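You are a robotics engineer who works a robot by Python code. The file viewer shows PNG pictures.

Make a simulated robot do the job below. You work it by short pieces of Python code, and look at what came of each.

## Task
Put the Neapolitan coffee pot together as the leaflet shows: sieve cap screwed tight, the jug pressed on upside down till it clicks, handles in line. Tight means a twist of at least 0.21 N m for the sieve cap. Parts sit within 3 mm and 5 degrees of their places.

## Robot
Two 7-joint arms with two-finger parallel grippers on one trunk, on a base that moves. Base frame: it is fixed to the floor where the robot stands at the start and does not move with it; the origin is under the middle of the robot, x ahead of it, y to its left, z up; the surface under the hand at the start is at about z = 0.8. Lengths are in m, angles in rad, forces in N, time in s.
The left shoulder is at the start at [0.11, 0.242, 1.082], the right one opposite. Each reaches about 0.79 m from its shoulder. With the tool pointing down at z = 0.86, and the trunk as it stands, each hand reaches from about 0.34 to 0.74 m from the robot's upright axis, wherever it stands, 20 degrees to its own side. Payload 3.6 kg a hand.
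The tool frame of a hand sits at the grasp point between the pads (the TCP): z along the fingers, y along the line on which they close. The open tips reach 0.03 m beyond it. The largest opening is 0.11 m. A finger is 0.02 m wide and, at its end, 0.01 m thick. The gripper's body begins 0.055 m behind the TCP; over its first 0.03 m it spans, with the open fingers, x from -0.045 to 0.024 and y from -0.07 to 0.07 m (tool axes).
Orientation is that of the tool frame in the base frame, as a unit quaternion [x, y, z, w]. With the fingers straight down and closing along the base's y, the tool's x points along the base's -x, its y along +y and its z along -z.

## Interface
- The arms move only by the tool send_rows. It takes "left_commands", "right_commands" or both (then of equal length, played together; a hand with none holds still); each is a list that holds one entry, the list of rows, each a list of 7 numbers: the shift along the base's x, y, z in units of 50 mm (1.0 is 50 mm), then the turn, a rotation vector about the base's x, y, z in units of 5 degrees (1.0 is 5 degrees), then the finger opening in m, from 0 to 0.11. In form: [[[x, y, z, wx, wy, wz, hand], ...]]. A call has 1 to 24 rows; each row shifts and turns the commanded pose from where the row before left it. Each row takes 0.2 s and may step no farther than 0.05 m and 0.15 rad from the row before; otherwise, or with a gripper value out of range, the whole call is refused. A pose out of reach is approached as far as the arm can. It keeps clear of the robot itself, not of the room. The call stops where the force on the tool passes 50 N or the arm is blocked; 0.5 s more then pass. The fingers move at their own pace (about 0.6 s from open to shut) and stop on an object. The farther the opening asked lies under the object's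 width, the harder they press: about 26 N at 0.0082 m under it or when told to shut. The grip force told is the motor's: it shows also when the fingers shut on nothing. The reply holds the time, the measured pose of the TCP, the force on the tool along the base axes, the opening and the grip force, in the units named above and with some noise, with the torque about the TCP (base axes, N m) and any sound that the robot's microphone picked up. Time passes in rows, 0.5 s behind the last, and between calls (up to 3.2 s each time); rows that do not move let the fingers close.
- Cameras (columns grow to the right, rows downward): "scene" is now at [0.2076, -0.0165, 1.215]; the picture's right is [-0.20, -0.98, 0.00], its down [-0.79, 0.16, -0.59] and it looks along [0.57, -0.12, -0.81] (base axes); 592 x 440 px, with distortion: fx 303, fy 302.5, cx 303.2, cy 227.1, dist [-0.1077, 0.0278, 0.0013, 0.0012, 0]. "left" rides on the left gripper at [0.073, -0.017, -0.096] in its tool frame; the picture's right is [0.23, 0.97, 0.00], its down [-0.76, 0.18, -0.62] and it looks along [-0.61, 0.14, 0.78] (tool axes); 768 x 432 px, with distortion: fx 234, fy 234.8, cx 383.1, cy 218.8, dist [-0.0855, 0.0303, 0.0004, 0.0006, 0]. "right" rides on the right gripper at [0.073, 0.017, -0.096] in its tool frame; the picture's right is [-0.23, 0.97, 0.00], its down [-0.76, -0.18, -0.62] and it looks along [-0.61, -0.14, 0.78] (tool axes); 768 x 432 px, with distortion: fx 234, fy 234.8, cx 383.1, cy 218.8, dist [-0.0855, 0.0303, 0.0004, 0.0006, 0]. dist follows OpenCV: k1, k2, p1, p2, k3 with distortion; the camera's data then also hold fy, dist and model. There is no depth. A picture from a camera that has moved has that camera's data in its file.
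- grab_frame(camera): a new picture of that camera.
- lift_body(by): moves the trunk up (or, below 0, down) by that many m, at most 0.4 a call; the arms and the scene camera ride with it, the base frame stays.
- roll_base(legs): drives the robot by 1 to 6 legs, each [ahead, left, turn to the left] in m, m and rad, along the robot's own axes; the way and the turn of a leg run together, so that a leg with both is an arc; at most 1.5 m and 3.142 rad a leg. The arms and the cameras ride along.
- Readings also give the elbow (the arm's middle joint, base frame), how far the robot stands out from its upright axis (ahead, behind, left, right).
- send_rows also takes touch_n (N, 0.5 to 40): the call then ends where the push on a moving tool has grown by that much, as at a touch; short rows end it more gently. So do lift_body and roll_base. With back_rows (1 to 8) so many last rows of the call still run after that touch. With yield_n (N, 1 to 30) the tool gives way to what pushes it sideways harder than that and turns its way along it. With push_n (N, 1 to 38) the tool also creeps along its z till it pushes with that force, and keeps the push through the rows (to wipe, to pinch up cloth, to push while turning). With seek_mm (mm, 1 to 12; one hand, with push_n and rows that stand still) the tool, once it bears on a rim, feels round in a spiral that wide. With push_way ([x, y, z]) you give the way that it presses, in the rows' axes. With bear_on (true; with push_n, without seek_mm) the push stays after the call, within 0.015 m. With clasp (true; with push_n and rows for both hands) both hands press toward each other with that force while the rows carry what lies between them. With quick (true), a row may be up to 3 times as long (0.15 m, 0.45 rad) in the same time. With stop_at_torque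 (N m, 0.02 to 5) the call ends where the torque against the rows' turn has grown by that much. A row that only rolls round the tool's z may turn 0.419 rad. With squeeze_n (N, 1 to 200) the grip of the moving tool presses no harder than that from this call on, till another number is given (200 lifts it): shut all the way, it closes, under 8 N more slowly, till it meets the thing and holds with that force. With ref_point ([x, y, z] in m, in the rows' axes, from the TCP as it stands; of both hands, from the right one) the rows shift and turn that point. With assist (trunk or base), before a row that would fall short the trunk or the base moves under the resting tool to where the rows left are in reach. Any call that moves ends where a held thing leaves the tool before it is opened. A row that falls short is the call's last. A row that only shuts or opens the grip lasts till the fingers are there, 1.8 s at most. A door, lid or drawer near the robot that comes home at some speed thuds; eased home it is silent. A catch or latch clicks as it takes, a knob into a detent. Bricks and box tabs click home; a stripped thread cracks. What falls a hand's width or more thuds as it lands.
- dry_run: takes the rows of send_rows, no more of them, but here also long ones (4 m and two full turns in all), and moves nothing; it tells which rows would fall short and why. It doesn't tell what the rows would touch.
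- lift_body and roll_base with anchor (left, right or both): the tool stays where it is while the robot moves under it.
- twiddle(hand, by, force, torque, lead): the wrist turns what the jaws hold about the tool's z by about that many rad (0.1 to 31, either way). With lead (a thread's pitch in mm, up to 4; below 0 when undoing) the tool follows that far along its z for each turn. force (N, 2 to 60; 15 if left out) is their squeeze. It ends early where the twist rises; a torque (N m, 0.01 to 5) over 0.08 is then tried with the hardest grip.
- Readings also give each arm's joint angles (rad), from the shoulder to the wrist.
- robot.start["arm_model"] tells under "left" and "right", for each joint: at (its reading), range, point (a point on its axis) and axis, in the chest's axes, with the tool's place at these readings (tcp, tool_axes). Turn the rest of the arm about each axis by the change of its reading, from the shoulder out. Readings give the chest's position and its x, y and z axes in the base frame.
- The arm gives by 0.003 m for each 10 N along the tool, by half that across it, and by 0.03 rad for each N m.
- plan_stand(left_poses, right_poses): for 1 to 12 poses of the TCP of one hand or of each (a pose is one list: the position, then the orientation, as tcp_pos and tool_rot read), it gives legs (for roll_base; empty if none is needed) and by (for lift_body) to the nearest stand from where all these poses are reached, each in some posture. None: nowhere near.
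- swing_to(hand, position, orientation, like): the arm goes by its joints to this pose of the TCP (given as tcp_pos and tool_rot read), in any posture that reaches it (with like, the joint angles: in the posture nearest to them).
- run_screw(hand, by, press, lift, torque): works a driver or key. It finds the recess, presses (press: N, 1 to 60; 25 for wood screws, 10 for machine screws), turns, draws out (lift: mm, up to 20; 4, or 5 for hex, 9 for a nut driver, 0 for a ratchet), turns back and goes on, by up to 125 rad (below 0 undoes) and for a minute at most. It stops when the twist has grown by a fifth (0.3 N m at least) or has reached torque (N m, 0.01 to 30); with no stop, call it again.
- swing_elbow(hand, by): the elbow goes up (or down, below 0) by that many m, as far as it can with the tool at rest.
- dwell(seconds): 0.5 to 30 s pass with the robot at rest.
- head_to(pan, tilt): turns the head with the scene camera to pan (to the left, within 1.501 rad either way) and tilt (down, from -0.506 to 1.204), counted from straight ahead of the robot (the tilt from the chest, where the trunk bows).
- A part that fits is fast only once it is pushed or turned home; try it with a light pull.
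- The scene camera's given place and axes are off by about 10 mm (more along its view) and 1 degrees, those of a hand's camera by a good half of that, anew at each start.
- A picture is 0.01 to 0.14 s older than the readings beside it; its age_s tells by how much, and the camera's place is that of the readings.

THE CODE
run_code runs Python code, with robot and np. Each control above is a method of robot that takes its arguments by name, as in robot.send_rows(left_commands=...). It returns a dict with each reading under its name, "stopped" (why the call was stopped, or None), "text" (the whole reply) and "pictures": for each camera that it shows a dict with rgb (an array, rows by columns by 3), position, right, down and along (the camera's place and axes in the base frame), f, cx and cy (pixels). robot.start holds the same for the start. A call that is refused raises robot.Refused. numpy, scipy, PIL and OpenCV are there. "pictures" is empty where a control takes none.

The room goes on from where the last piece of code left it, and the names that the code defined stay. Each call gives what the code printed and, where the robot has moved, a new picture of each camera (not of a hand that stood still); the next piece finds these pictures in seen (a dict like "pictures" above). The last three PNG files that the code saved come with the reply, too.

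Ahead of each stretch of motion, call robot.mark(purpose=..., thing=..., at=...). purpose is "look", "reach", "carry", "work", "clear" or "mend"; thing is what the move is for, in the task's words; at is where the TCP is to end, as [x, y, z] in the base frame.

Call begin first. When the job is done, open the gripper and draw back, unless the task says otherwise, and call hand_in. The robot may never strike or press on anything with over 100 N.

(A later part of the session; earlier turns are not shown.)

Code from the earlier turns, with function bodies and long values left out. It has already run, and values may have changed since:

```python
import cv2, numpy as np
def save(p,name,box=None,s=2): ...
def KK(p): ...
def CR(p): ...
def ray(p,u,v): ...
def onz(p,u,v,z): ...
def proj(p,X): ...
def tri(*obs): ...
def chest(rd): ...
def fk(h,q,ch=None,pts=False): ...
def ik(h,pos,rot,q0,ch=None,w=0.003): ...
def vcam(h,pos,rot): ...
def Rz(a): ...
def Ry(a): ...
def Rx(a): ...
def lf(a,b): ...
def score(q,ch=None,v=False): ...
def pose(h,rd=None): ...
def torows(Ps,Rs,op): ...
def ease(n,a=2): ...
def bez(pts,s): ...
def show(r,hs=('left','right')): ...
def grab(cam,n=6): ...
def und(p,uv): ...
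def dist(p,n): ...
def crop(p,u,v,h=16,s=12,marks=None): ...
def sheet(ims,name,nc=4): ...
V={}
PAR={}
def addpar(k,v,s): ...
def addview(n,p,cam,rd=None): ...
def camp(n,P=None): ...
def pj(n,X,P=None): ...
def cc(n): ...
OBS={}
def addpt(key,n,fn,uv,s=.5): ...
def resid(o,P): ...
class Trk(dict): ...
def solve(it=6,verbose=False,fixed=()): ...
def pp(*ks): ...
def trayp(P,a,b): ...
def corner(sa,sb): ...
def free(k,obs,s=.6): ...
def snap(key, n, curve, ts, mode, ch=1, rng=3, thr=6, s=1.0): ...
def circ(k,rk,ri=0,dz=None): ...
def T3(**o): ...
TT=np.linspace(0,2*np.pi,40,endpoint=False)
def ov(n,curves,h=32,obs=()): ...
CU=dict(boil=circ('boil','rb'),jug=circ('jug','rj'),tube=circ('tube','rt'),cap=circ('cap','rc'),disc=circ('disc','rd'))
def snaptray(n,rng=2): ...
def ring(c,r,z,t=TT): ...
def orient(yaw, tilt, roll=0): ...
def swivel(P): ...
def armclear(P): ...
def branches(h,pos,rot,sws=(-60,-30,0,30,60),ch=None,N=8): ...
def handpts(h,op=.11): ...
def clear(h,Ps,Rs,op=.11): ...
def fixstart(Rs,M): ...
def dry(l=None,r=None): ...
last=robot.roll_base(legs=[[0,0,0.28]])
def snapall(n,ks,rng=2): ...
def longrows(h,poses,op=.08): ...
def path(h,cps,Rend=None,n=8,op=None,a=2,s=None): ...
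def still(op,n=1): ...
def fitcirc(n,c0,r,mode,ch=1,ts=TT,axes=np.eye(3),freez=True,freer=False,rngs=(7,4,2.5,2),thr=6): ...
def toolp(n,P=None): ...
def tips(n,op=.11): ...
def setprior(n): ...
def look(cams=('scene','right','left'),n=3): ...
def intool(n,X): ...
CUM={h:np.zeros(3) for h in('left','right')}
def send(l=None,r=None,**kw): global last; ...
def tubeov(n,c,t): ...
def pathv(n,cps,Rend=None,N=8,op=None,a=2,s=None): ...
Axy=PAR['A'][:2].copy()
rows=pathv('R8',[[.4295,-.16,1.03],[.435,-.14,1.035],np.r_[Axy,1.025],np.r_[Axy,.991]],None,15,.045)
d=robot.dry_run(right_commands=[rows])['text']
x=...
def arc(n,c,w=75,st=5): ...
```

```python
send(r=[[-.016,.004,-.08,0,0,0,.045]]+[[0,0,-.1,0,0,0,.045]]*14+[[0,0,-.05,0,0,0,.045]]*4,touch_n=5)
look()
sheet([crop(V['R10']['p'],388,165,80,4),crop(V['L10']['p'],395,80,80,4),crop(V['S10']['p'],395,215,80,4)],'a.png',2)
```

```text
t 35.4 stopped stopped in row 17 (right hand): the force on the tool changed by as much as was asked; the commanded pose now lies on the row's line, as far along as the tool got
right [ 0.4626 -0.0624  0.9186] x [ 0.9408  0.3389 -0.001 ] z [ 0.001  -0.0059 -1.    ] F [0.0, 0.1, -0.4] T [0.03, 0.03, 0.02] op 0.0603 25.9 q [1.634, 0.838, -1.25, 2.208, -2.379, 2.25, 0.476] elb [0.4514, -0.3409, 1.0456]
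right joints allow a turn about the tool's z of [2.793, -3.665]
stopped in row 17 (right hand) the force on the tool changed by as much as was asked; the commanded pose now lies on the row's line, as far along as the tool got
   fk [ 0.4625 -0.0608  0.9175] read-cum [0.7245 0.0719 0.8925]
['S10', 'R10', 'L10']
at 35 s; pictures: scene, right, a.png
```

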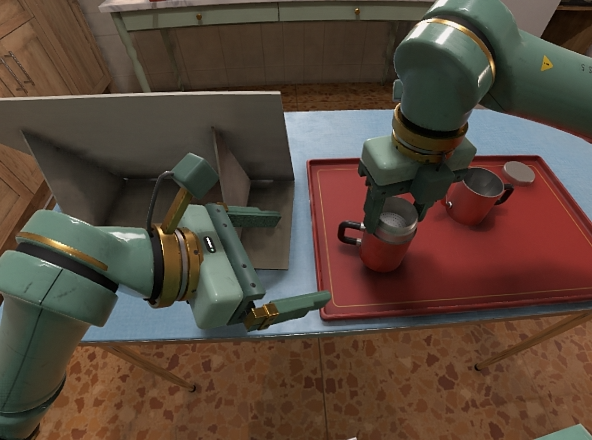

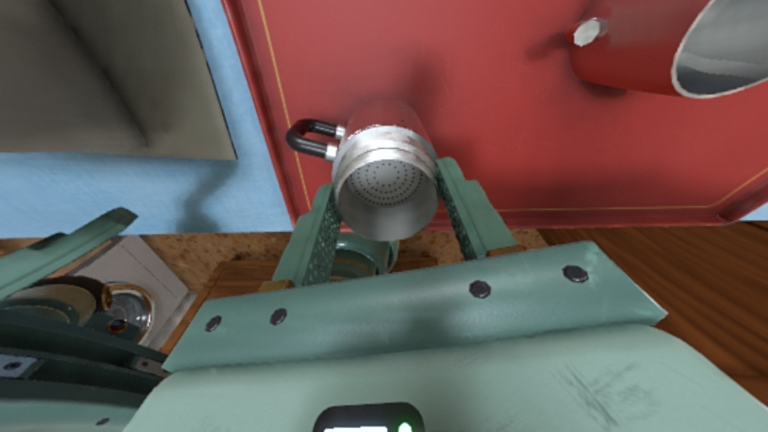

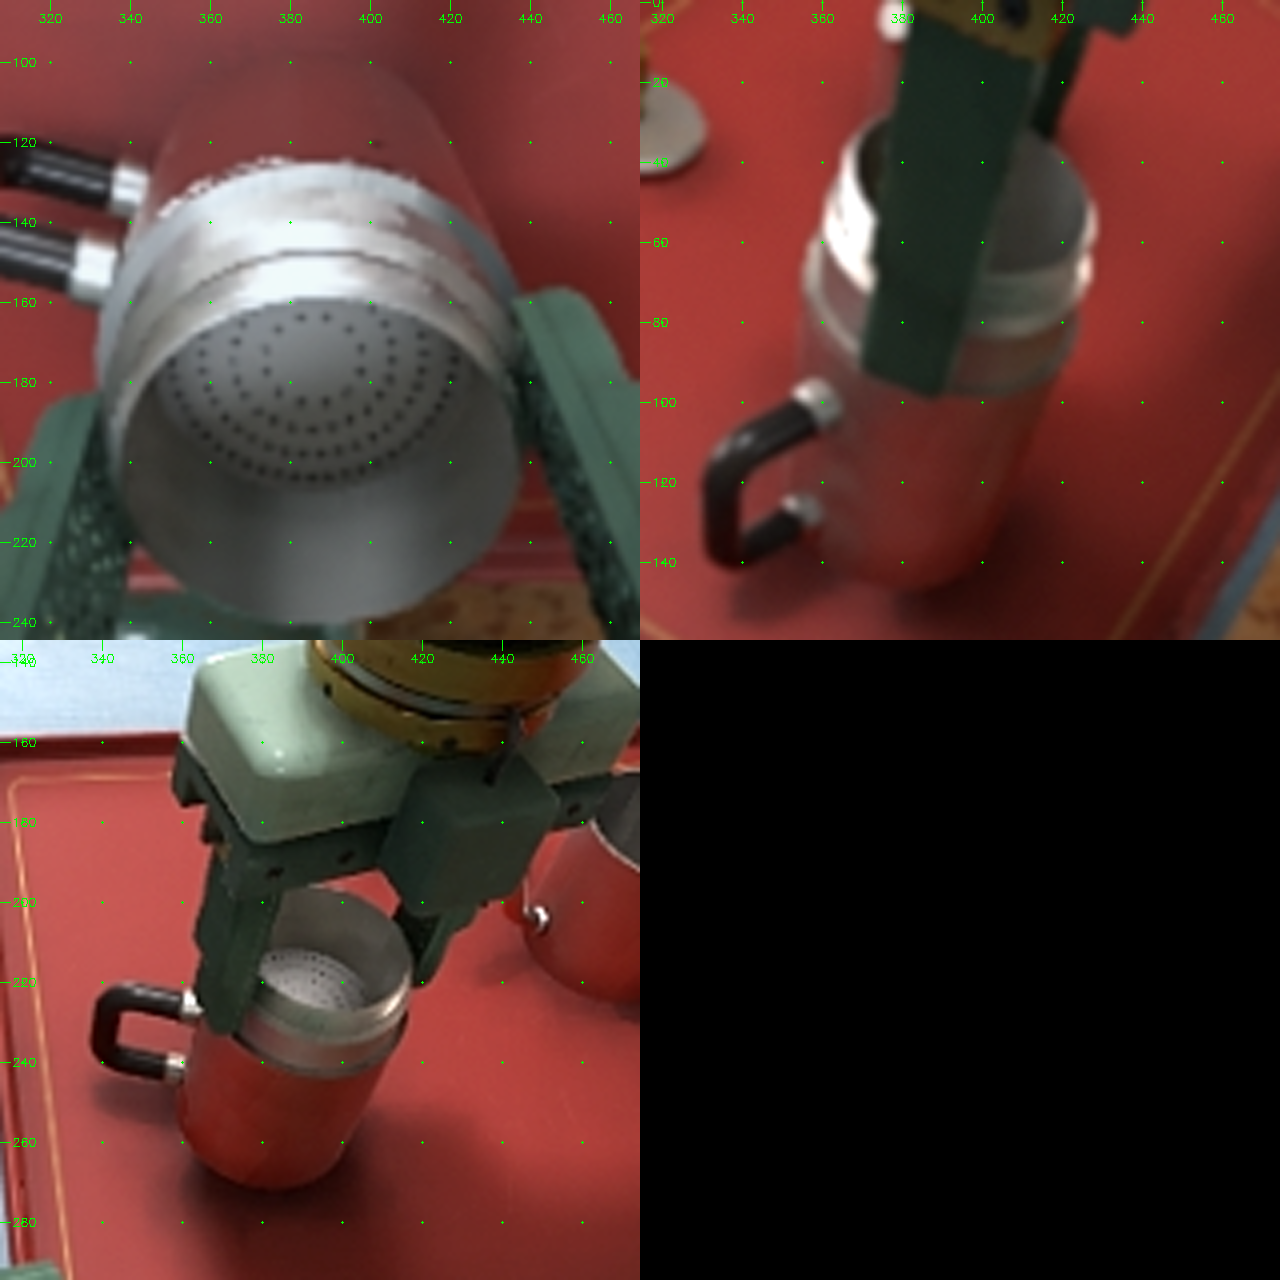

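```python
robot.mark(purpose='work',thing='filter tube',at=[float(Axy[0]),float(Axy[1]),.915])
send(r=still(.045,8),push_n=20);print(last['text'])
look()
sheet([crop(V['R11']['p'],388,165,80,4),crop(V['L11']['p'],395,80,40,8),crop(V['S11']['p'],385,230,40,8),crop(V['S10']['p'],385,230,40,8)],'a.png',2)
```

```text
t 37.1 stopped None
right [ 0.4641 -0.0621  0.9151] x [0.9408 0.3389 0.0033] z [ 0.0046 -0.0033 -1.    ] F [1.6, -1.5, 18.4] T [-0.04, 0.01, -0.08] op 0.06 26.1 q [1.625, 0.838, -1.251, 2.208, -2.388, 2.243, 0.483] elb [0.452, -0.3407, 1.0443]
left_mean force [-0.11, -0.04, -0.23]
right_mean force [1.02, -1.25, 15.89]
right joints allow a turn about the tool's z of [2.793, -3.665]
   fk [ 0.4621 -0.062   0.9164] read-cum [0.726  0.0722 0.889 ]
t: 37.1
left_tcp_pos: [0.3741, 0.0809, 0.926]
left_tool_rot: [0.769, -0.425, 0.418, 0.23]
left_force: [0.3, 0.2, 0.3]
left_mean force: [-0.11, -0.04, -0.23]
left_torque: [-0.02, 0.01, 0.03]
left_opening: 0.11
left_gripper_force: 0.1
left_joint angles: [0.78, 0.349, -0.759, 2.442, 1.361, -1.667, -2.567]
left_elbow: [0.1771, 0.3943, 0.8338]
right_tcp_pos: [0.4641, -0.0621, 0.9151]
right_tool_rot: [0.985, 0.172, 0.002, 0.002]
right_force: [1.6, -1.5, 18.4]
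right_mean force: [1.02, -1.25, 15.89]
right_torque: [-0.04, 0.01, -0.08]
right_opening: 0.06
right_gripper_force: 26.1
right_joint angles: [1.625, 0.838, -1.251, 2.208, -2.388, 2.243, 0.483]
right_elbow: [0.452, -0.3407, 1.0443]
right joints allow a turn about the tool's z of: [2.793, -3.665]
trunk travel left (down, up): [-0.199, 0.564]
robot x, y, heading: [0.0003, -0.0005, 0.284]
stands out: [0.529, 0.304, 0.404, 0.524]
chest position: [0.0861, 0.0245, 1.0862]
chest axes: [[0.9293, 0.2698, -0.2521], [-0.2789, 0.9603, -0.0002], [0.2421, 0.0705, 0.9677]]
head pan, tilt: [-0.202, 0.944]
['S11', 'R11', 'L11']
at 37 s; pictures: scene, a.png
```

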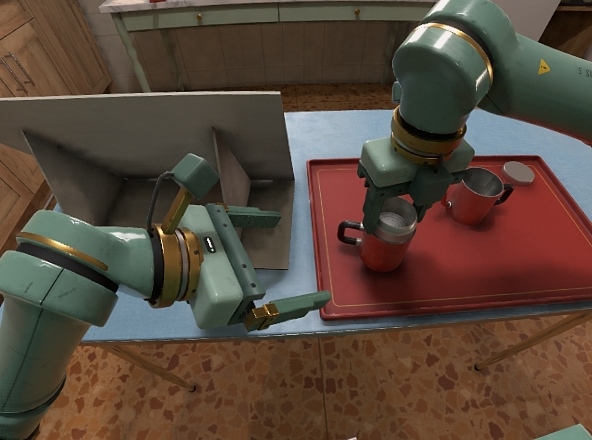

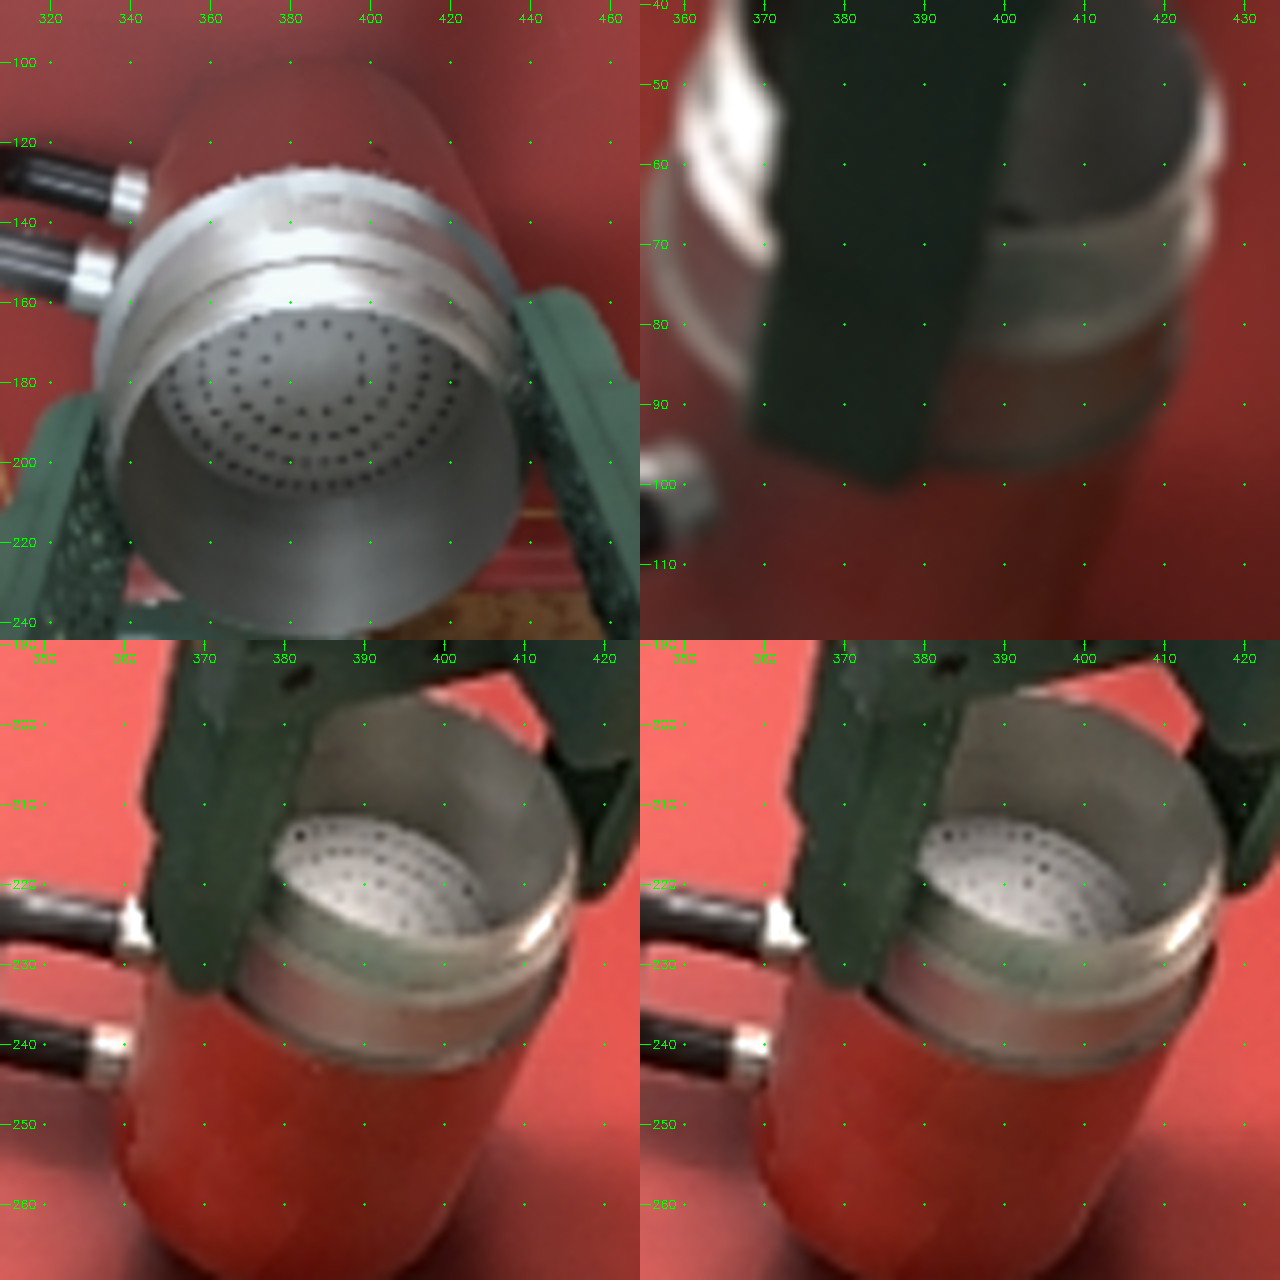

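```python
def enh(p,u,v,h,s,marks=None):
    im=p['rgb'][max(0,v-h):v+h,u-h:u+h].astype(np.float32);g=im.copy()
    g=np.log(g+10);g=g-cv2.GaussianBlur(g,(0,0),4);g=np.clip(128+g*500,0,255).astype(np.uint8)
    g=cv2.resize(g,None,fx=s,fy=s,interpolation=cv2.INTER_CUBIC)
    if marks is not None:
        for m in marks: cv2.circle(g,(int((m[0]-u+h+.5)*s),int((m[1]-v+h+.5)*s)),2,(255,255,0),-1)
    return g
V['L11']['p']['rgb']=grab('left',10)['rgb'];V['S11']['p']['rgb']=grab('scene',10)['rgb']
addpar('T',[.4636,-.061,.907],.01);addpar('rT',[.0263],.0003);CU['T']=circ('T','rT')
for it in range(3):
    for n in('S11','R11','L11'): snaptray(n)
    snap('T','R11',CU['T'],TT,'abs',1,2);snap('T','L11',CU['T'],np.radians(np.r_[140:210:5,20:60:5]),'up',1,2.5)
    solve(2)
pp('T','rT');print(intool('R11',PAR['T']))
c=PAR['A']
sheet([enh(V['L11']['p'],392,85,40,9,pj('L11',ring(c,.034,c[2],arc('L11',c,90,15)))),enh(V['S11']['p'],388,232,40,9,pj('S11',ring(c,.034,c[2],arc('S11',c,90,15)))),enh(V['L4']['p'],462,62,40,9),enh(V['S9']['p'],402,192,40,9)],'a.png',2)
```

```text
T [ 0.4635 -0.0612  0.9093] +- [0.0005 0.0005 0.0008]
rT [0.0262] +- [0.0001]
[0.0001 0.0002 0.0055]
at 37 s; pictures: a.png
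```

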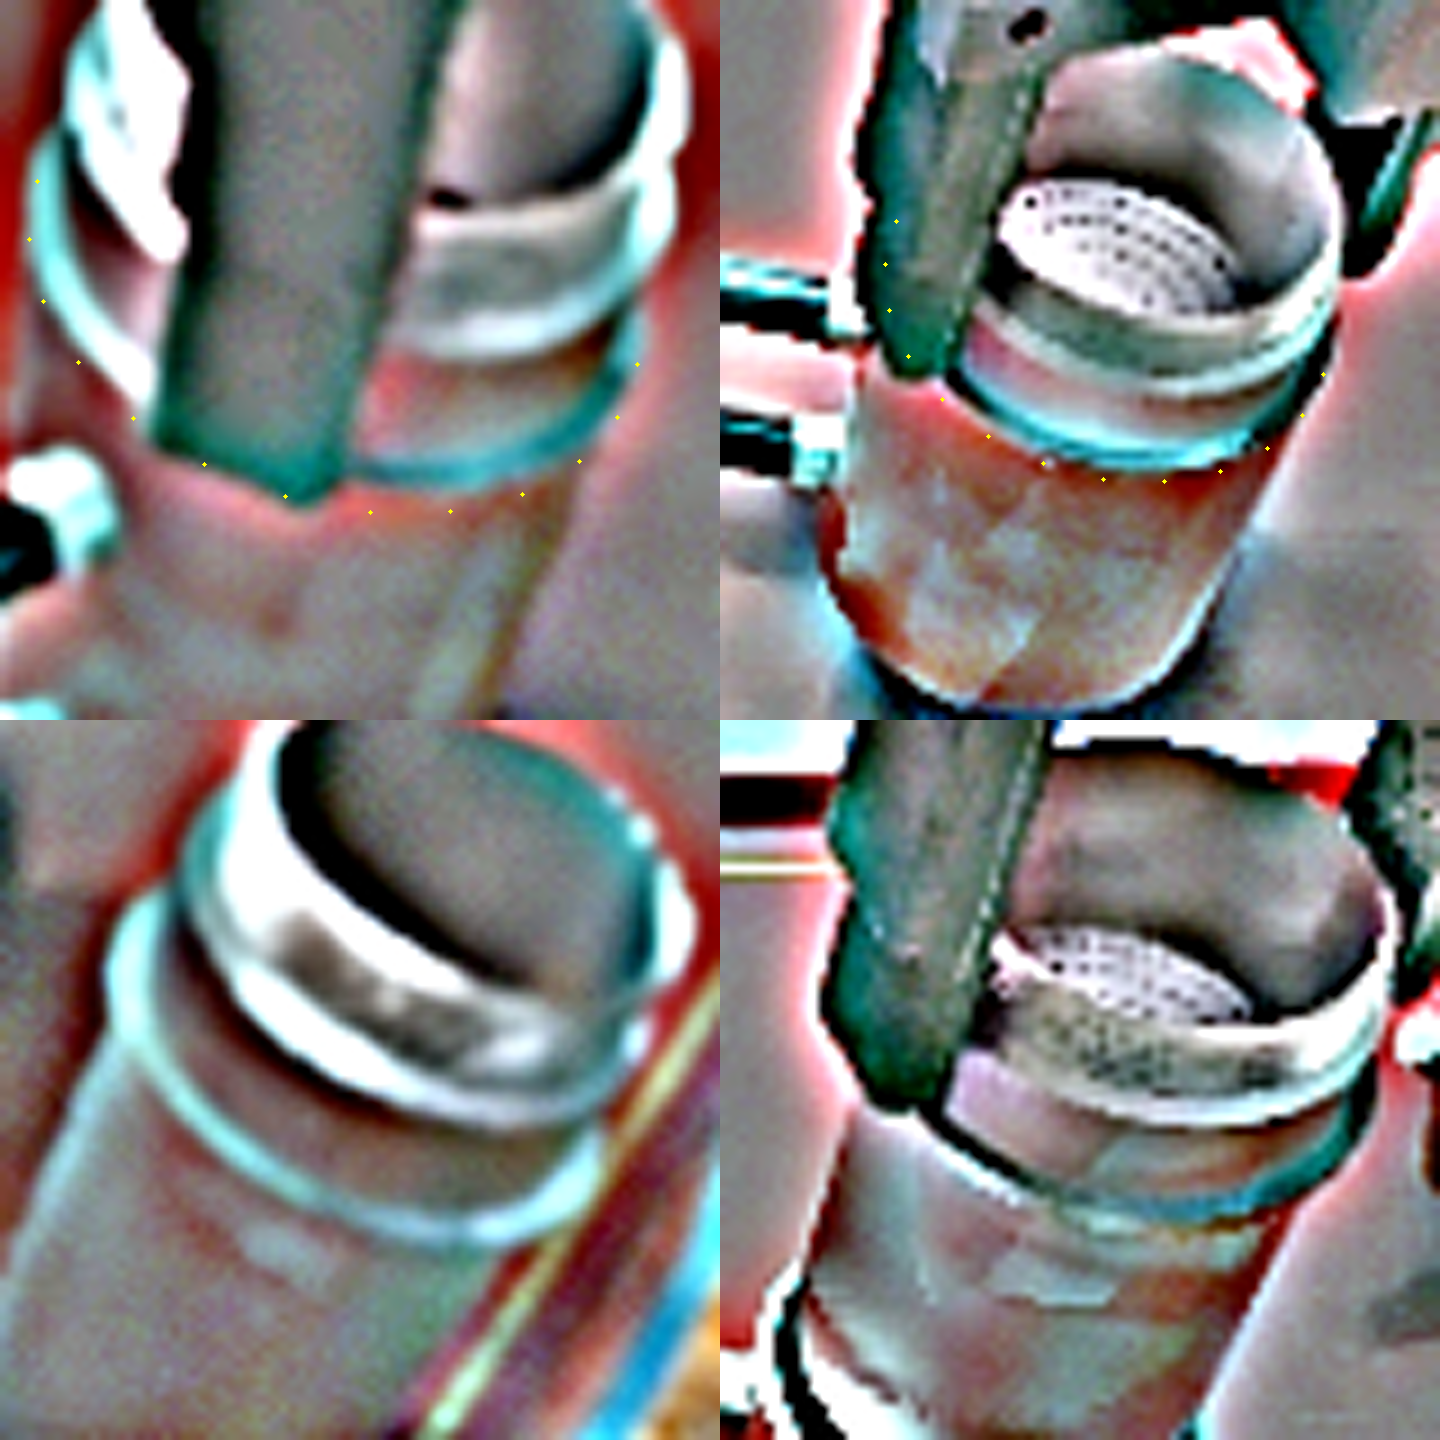

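```python
robot.mark(purpose='clear',thing='filter tube',at=[.47,-.065,.96])
send(r=[[0,0,.09,0,0,0,.045]]+still(.078))
dxy=PAR['disc'][:2].copy()
robot.mark(purpose='reach',thing='disc with brass knob',at=[float(dxy[0]),float(dxy[1]),.852])
rows=path('right',[[.464,-.062,1.0],[.55,-.08,.99],np.r_[dxy,.97],np.r_[dxy,.878]],None,15,[.078]*5+[.06,.045]+[.032]*8)
print(np.array(path.Ps));d=robot.dry_run(right_commands=[rows])['text'];print(d)
if 'every row' in d:
    send(r=rows);look()
```

```text
t 37.8 stopped None
right [ 0.4617 -0.061   0.9115] x [ 0.9415  0.337  -0.0046] z [-0.0033 -0.0046 -1.    ] F [-0.2, 0.0, 0.3] T [-0.01, -0.02, 0.02] op 0.0782 0.1 q [1.62, 0.838, -1.255, 2.206, -2.384, 2.238, 0.485] elb [0.4506, -0.3436, 1.043]
right joints allow a turn about the tool's z of [2.793, -3.665]
   fk [ 0.4631 -0.061   0.9113] read-cum [0.7236 0.0733 0.8809]
[[ 0.4617 -0.061   0.9115]
 [ 0.4623 -0.0612  0.9202]
 [ 0.4652 -0.0619  0.9354]
 [ 0.4737 -0.064   0.9532]
 [ 0.4863 -0.0673  0.9656]
 [ 0.502  -0.0716  0.9734]
 [ 0.5199 -0.0768  0.9771]
 [ 0.539  -0.0828  0.977 ]
 [ 0.5586 -0.0892  0.9734]
 [ 0.5775 -0.0957  0.9664]
 [ 0.595  -0.1021  0.9562]
 [ 0.6102 -0.1079  0.9425]
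 [ 0.6221 -0.1127  0.9252]
 [ 0.6299 -0.1159  0.9039]
 [ 0.6324 -0.117   0.8872]
 [ 0.6327 -0.1171  0.878 ]]
every row is in reach
t 41.2 stopped None
right [ 0.6348 -0.1187  0.8779] x [ 0.9408  0.3389 -0.0027] z [-0.0013 -0.0043 -1.    ] F [0.8, -1.0, -0.3] T [-0.01, -0.02, -0.03] op 0.0315 0.0 q [1.672, 0.836, -1.379, 1.557, -2.349, 2.021, -0.03] elb [0.4504, -0.3408, 1.0482]
right joints allow a turn about the tool's z of [3.316, -3.142]
   fk [ 0.6344 -0.1173  0.8784] read-cum [0.7257 0.0718 0.8808]
['S12', 'R12', 'L12']
at 41 s; pictures: scene, right
```

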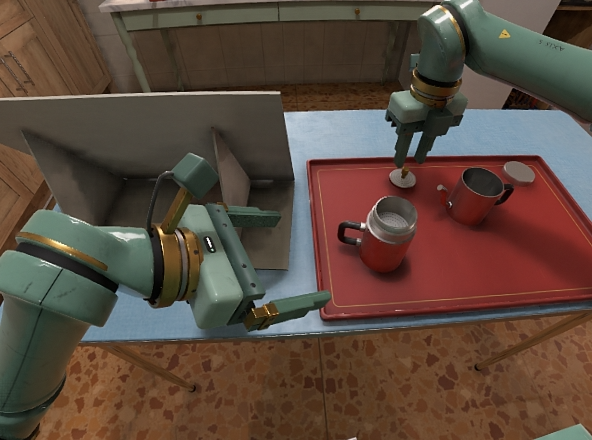

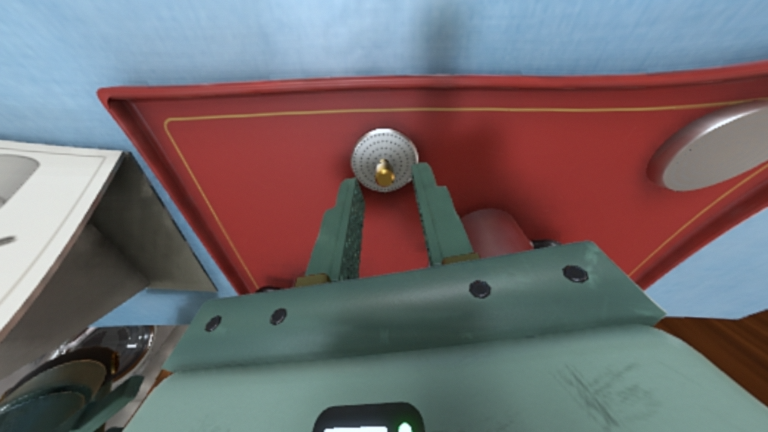

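```python
for k in[k for k in OBS if k[0]=='T']: del OBS[k]
for it in range(3):
    for n in('S12','R12','L12'): snaptray(n)
    snap('disc','R12',CU['disc'],np.radians(np.r_[-50:110:6,150:260:6]),'down',1,3)
    snap('T','L12',CU['T'],TT,'up',0,2);snap('T','S12',CU['T'],arc('S12',PAR['T'],70)+np.pi,'up',[1,-1,0],2)
    solve(2)
solve(1,['S12','R12','L12']);pp('T','rT','disc','rd','knobtop','tray','A');print(intool('R12',PAR['disc']),toolp('R12')[0])
c=PAR['disc']
sheet([crop(V['R12']['p'],385,162,40,9,np.vstack([pj('R12',CU['disc'](PAR,TT)),pj('R12',ring(c,.0055,PAR['knobtop'][2],TT[::3]))])),crop(V['L12']['p'],312,28,20,18),crop(V['L12']['p'],392,65,40,9,pj('L12',CU['T'](PAR,TT))),crop(V['S12']['p'],392,222,40,9,np.vstack([pj('S12',CU['T'](PAR,TT)),pj('S12',ring(PAR['T'],.026,PAR['T'][2]-.034,arc('S12',PAR['T'],60,15)+np.pi))]))],'a.png',2)
```

```text
{(('s', 0), 'S12'): 0.17, (('s', 1), 'S12'): 0.22, (('s', 2), 'S12'): 0.06, (('s', 3), 'S12'): 0.12, (('s', 1), 'R12'): 0.18, (('s', 2), 'R12'): 0.12, (('s', 3), 'R12'): 0.15, (('s', 0), 'L12'): 0.12, (('s', 1), 'L12'): 0.11, (('s', 2), 'L12'): 0.2, (('s', 3), 'L12'): 0.11, ('disc', 'R12'): 0.99, ('T', 'L12'): 0.4, ('T', 'S12'): 0.43}
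T [ 0.465  -0.0621  0.9083] +- [0.0007 0.0009 0.001 ]
rT [0.0262] +- [0.0002]
disc [ 0.6324 -0.1171  0.8117] +- [0.0004 0.0004 0.0007]
rd [0.025] +- [0.0001]
knobtop [ 0.6319 -0.1165  0.835 ] +- [0.0007 0.0007 0.0012]
tray [ 0.5384 -0.1998  0.8052  0.1265  0.1394  0.2295  0.0081] +- [0.0004 0.0005 0.0007 0.0011 0.0002 0.0004 0.0008]
A [ 0.4636 -0.0612  0.8799] +- [0.0004 0.0003 0.0007]
[-0.0022 -0.0014  0.0663] [ 0.6349 -0.1175  0.8781]
at 41 s; pictures: a.png
```

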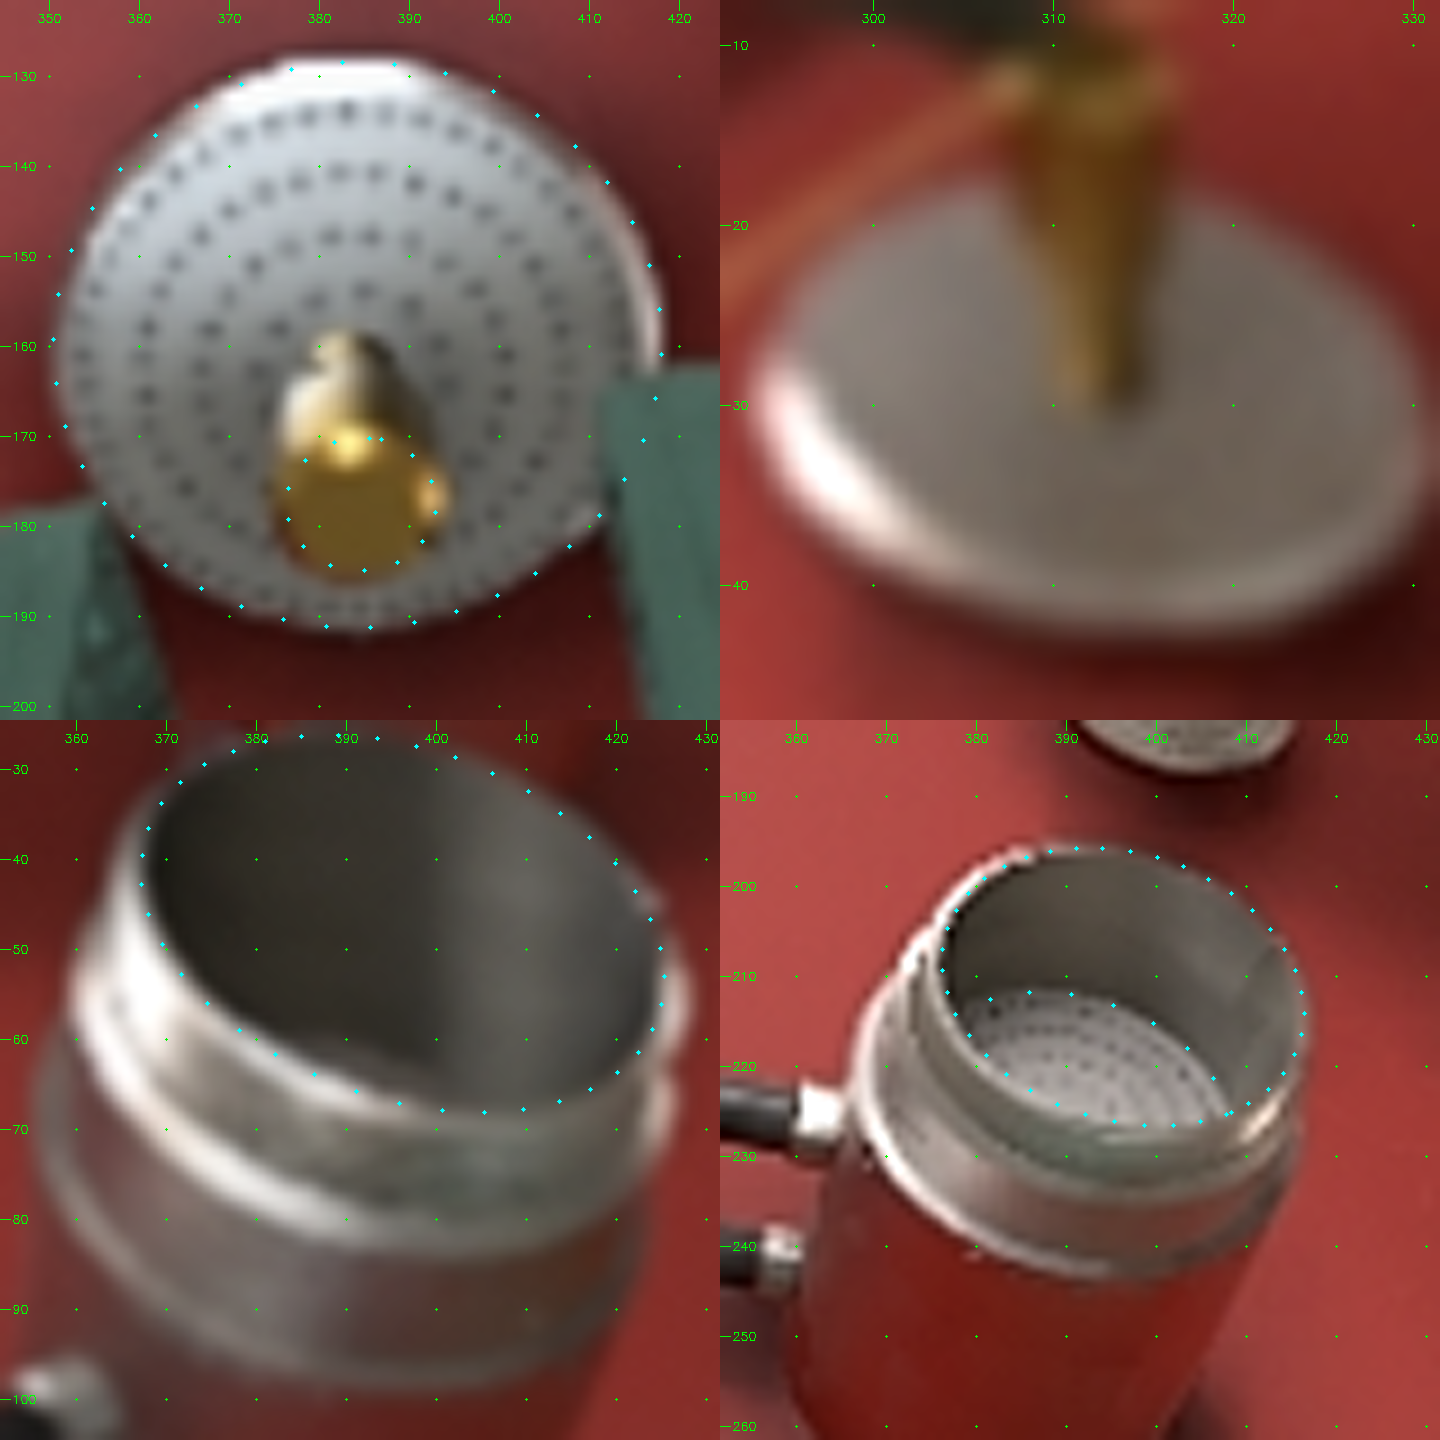

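```python
send(r=pathv('R12',[np.r_[PAR['disc'][:2],.865],np.r_[PAR['disc'][:2],.8525]],None,4,.028,1)+still(.028))
send(r=still(0.0))
look(('right',))
x=fitcirc('R13',PAR['disc'],.025,'down',1,ts=np.radians(np.r_[-45:85:5,170:230:5]),freez=False,freer=True,rngs=(5,3,2));print(intool('R13',x[:3]),toolp('R13')[0])
save(crop(V['R13']['p'],385,175,50,7,fitcirc.U),'a.png',s=1)
```

```text
t 42.4 stopped None
right [ 0.632  -0.1183  0.8526] x [ 0.9408  0.3389 -0.0027] z [-0.0013 -0.0043 -1.    ] F [1.1, 0.3, -0.3] T [0.0, -0.02, -0.01] op 0.0278 0.1 q [1.613, 0.834, -1.375, 1.559, -2.356, 1.963, 0.003] elb [0.4515, -0.3424, 1.0375]
right joints allow a turn about the tool's z of [3.316, -3.142]
   fk [ 0.6322 -0.1166  0.8523] read-cum [0.7254 0.0717 0.881 ]
t 43.1 stopped None
right [ 0.632  -0.1185  0.8523] x [ 0.9415  0.337  -0.0039] z [-0.0039 -0.0007 -1.    ] F [-0.4, -0.3, -1.0] T [-0.01, -0.02, -0.01] op 0.0115 26.1 q [1.613, 0.834, -1.375, 1.559, -2.356, 1.963, 0.003] elb [0.4515, -0.3424, 1.0375]
left_mean force [0.16, -0.07, -0.27]
right_mean force [-0.2, -0.27, 0.08]
right joints allow a turn about the tool's z of [3.316, -3.142]
   fk [ 0.6323 -0.1167  0.8522] read-cum [0.7254 0.0715 0.8807]
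['R13']
R13 fit [ 0.6313 -0.1185  0.8117  0.0253] n 27 med 0.09
[-0.0003  0.0001  0.0406] [ 0.6316 -0.1182  0.8523]
at 43 s; pictures: scene, right, a.png
```

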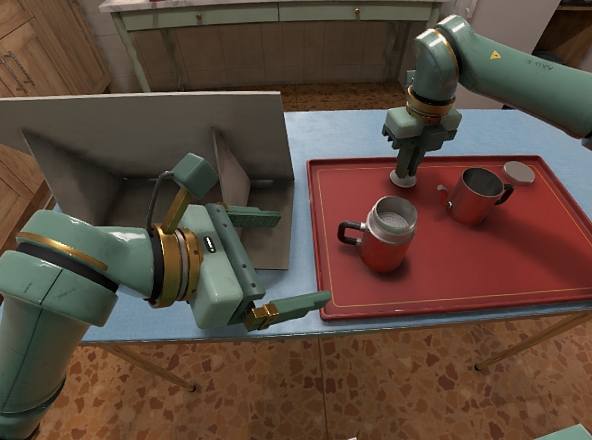

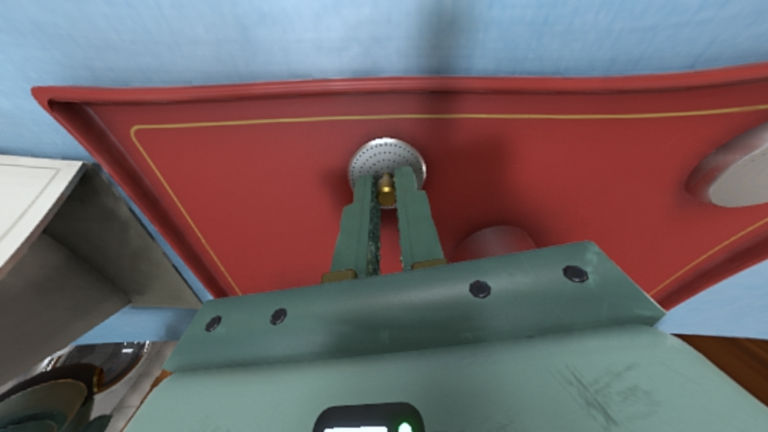

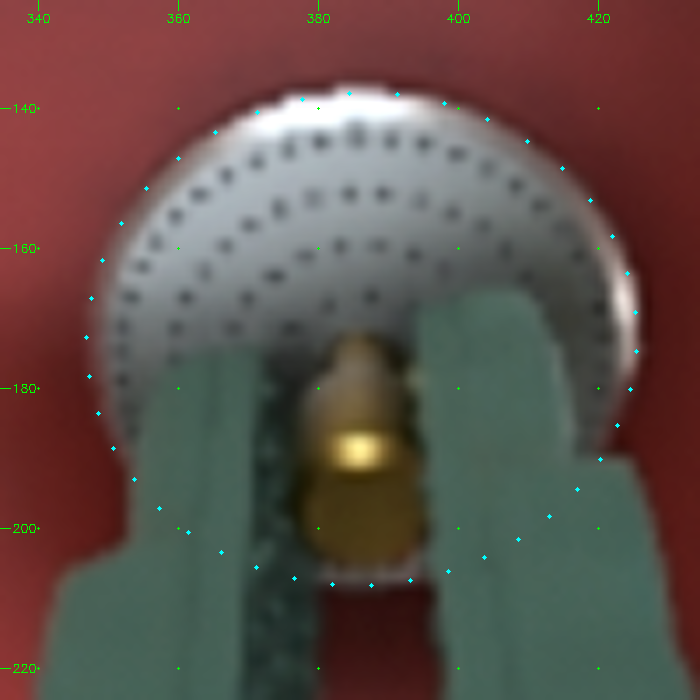

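```python
OFF={'right':np.array([.7254,.0727,.8809])}
def cur(h): return CUM[h]+OFF[h],pose(h)[1]
Txy=np.array([.464,-.0615])
robot.mark(purpose='carry',thing='disc with brass knob',at=[.464,-.0615,.921])
p=cur('right')[0]
rows=pathv(cur('right'),[np.r_[p[:2],.96],[.57,-.08,1.0],np.r_[Txy,1.015],np.r_[Txy,.9625]],None,16,0.)
print([(round(float(np.linalg.norm(p[:2]-Txy)),3),round(float(p[2]-.047-.9083),3),round(float(np.linalg.norm(p-[.55,-.148,.876+.047])),3)) for p in path.Ps])
send(r=rows);look()
sheet([crop(V['R14']['p'],386,165,60,6),crop(V['L14']['p'],395,55,60,6),crop(V['S14']['p'],395,215,40,9)],'a.png',2)
```

```text
[(0.177, -0.103, 0.112), (0.177, -0.093, 0.106), (0.175, -0.074, 0.096), (0.169, -0.049, 0.084), (0.159, -0.028, 0.077), (0.146, -0.01, 0.073), (0.131, 0.005, 0.074), (0.114, 0.018, 0.079), (0.095, 0.027, 0.086), (0.076, 0.033, 0.095), (0.057, 0.037, 0.105), (0.04, 0.038, 0.115), (0.024, 0.035, 0.123), (0.012, 0.029, 0.128), (0.003, 0.02, 0.13), (0.0, 0.012, 0.129), (0.0, 0.007, 0.128)]
t 46.6 stopped None
right [ 0.4634 -0.0627  0.9628] x [ 0.9415  0.337  -0.002 ] z [-0.002  -0.0003 -1.    ] F [0.2, 0.8, 0.0] T [0.01, -0.02, -0.01] op 0.0115 26.2 q [1.759, 0.831, -1.23, 2.18, -2.293, 2.321, 0.442] elb [0.4532, -0.3402, 1.075]
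right joints allow a turn about the tool's z of [2.967, -3.665]
   fk [ 0.4635 -0.0622  0.9627] read-cum [0.7248 0.0715 0.8812]
['S14', 'R14', 'L14']
at 47 s; pictures: scene, right, a.png
```

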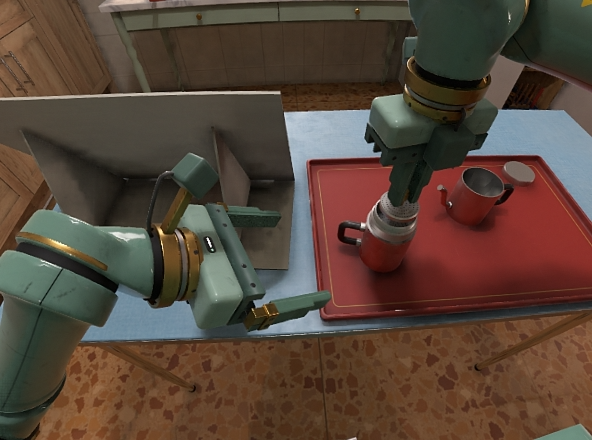

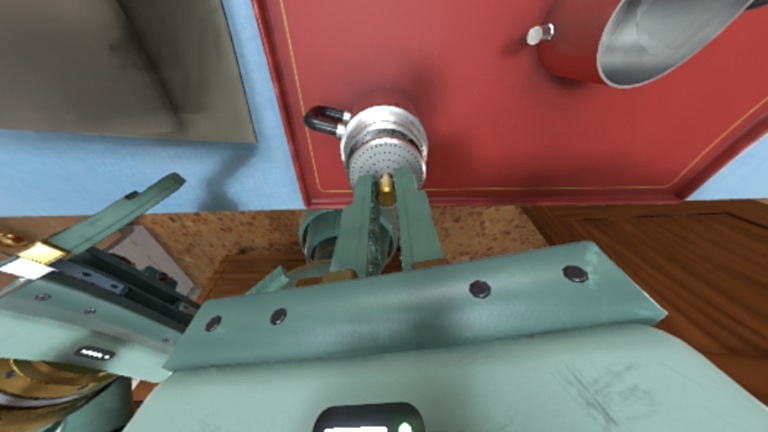

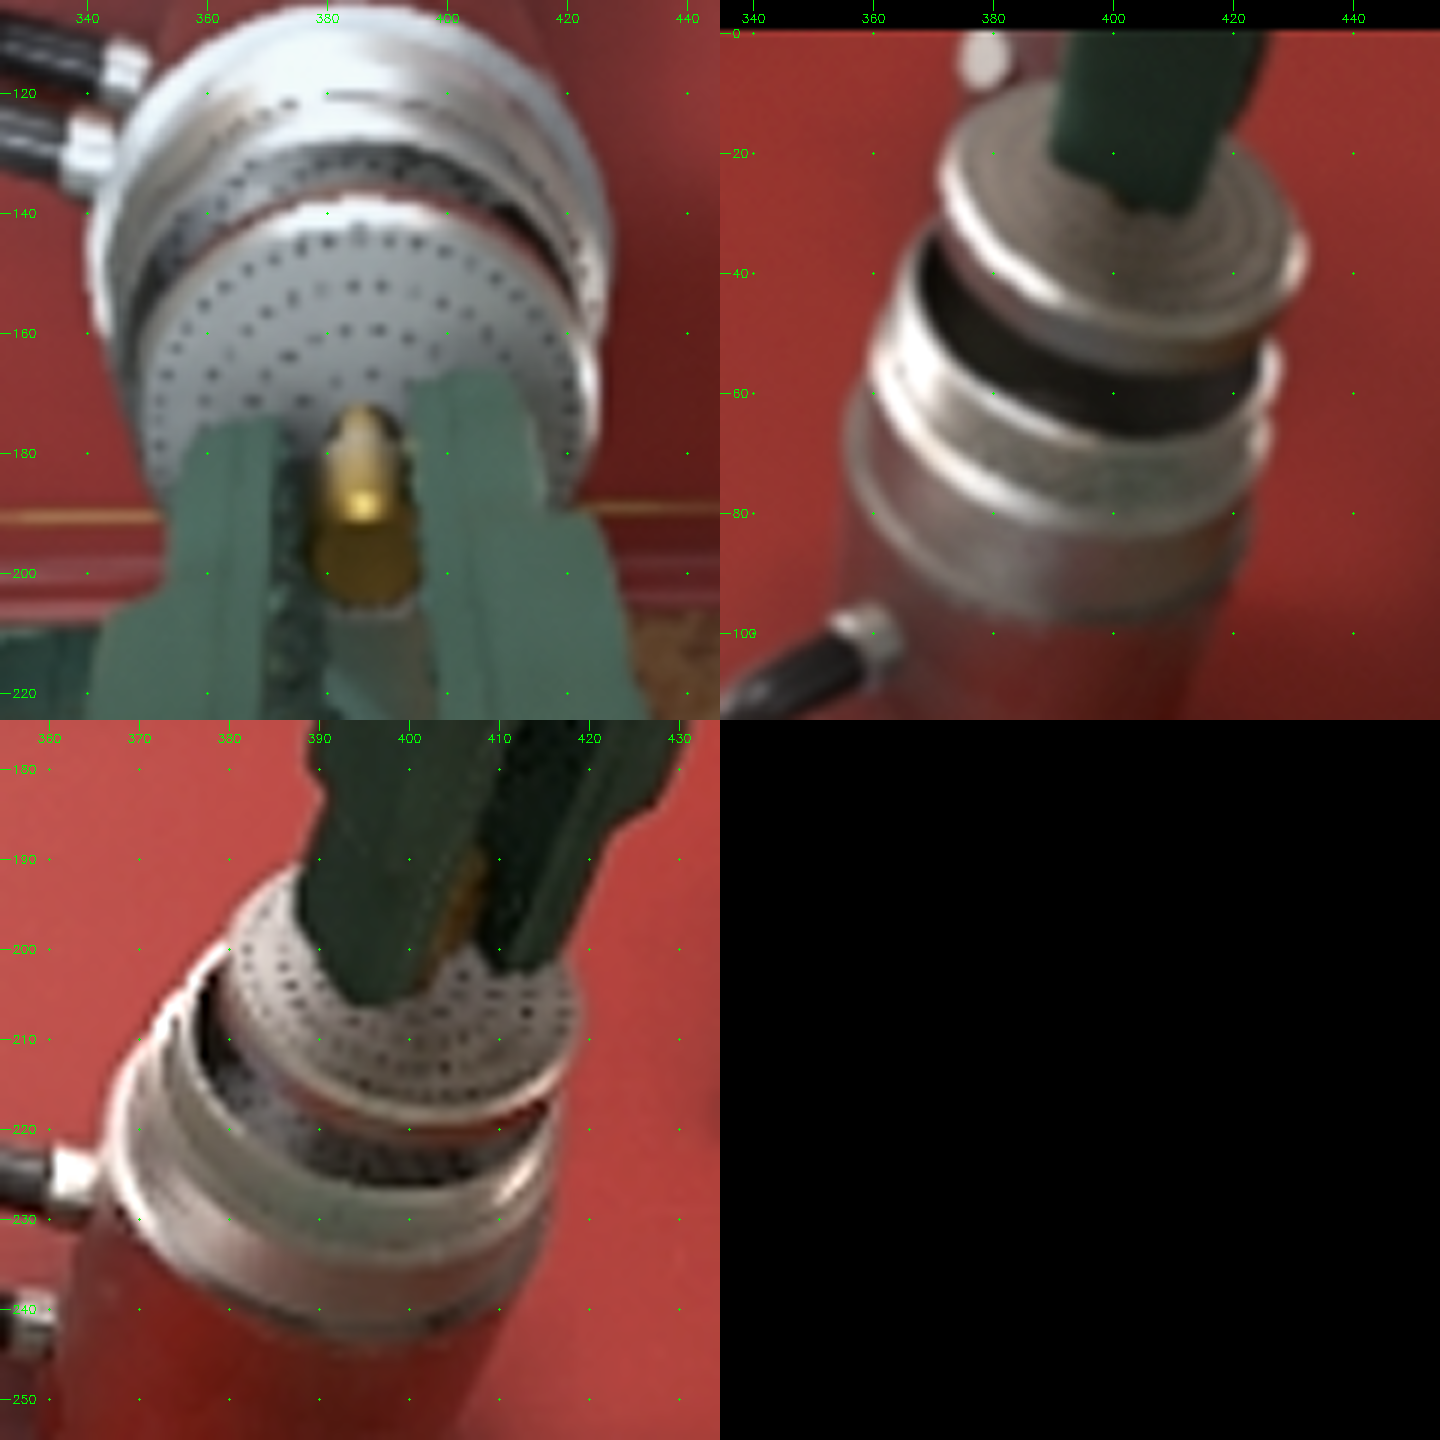

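```python
addpar('db',[.4638,-.0615,.9158],.01);addpar('rdb',[.025],.0005);CU['db']=circ('db','rdb')
for it in range(3):
    for n in('S14','R14','L14'):
        snaptray(n);snap('T',n,CU['T'],arc(n,PAR['T'],65),'up',0,2);snap('db',n,CU['db'],arc(n,PAR['T'],60),'down',[1.5,-1,0],2)
    solve(2)
solve(1,['S14','R14','L14']);pp('T','rT','db','rdb');print(PAR['db']-PAR['T'],intool('R14',PAR['db']),intool('R14',PAR['T']))
```

```text
{(('s', 0), 'S14'): 0.15, (('s', 1), 'S14'): 0.18, (('s', 2), 'S14'): 0.04, (('s', 3), 'S14'): 0.12, ('T', 'S14'): 0.32, ('db', 'S14'): 0.31, (('s', 0), 'R14'): 0.27, (('s', 2), 'R14'): 0.07, (('s', 3), 'R14'): 0.16, ('T', 'R14'): 0.26, ('db', 'R14'): 0.83, (('s', 0), 'L14'): 0.14, (('s', 1), 'L14'): 0.11, (('s', 2), 'L14'): 0.17, (('s', 3), 'L14'): 0.11, ('T', 'L14'): 0.26, ('db', 'L14'): 0.29}
T [ 0.4642 -0.0612  0.9092] +- [0.0004 0.0004 0.0007]
rT [0.0261] +- [0.0001]
db [ 0.464  -0.0622  0.9175] +- [0.0004 0.0005 0.0008]
rdb [0.025] +- [0.0003]
[-0.0002 -0.001   0.0082] [0.0003 0.0002 0.0456] [ 0.0008 -0.0006  0.0539]
at 47 s; pictures: none, as the robot has not moved
```

```python
send(r=[[.007,.018,-.08,0,0,0,0.]]+[[0,0,-.1,0,0,0,0.]]*6+[[0,0,-.05,0,0,0,0.]]*6,touch_n=4)
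look()
sheet([crop(V['R15']['p'],386,175,60,6),crop(V['L15']['p'],395,55,60,6),crop(V['S15']['p'],395,215,40,9)],'a.png',2)
```

```text
t 49.5 stopped stopped in row 12 (right hand): the force on the tool changed by as much as was asked; the commanded pose now lies on the row's line, as far along as the tool got
right [ 0.4638 -0.0606  0.9234] x [ 0.9415  0.337  -0.0023] z [-0.0016 -0.0023 -1.    ] F [0.0, -0.2, 0.0] T [-0.01, -0.01, 0.01] op 0.0115 25.9 q [1.66, 0.838, -1.264, 2.199, -2.351, 2.236, 0.485] elb [0.4512, -0.3424, 1.0522]
right joints allow a turn about the tool's z of [2.793, -3.665]
stopped in row 12 (right hand) the force on the tool changed by as much as was asked; the commanded pose now lies on the row's line, as far along as the tool got
   fk [ 0.4643 -0.0604  0.9216] read-cum [0.7248 0.0727 0.8908]
['S15', 'R15', 'L15']
at 49 s; pictures: scene, right, a.png
```

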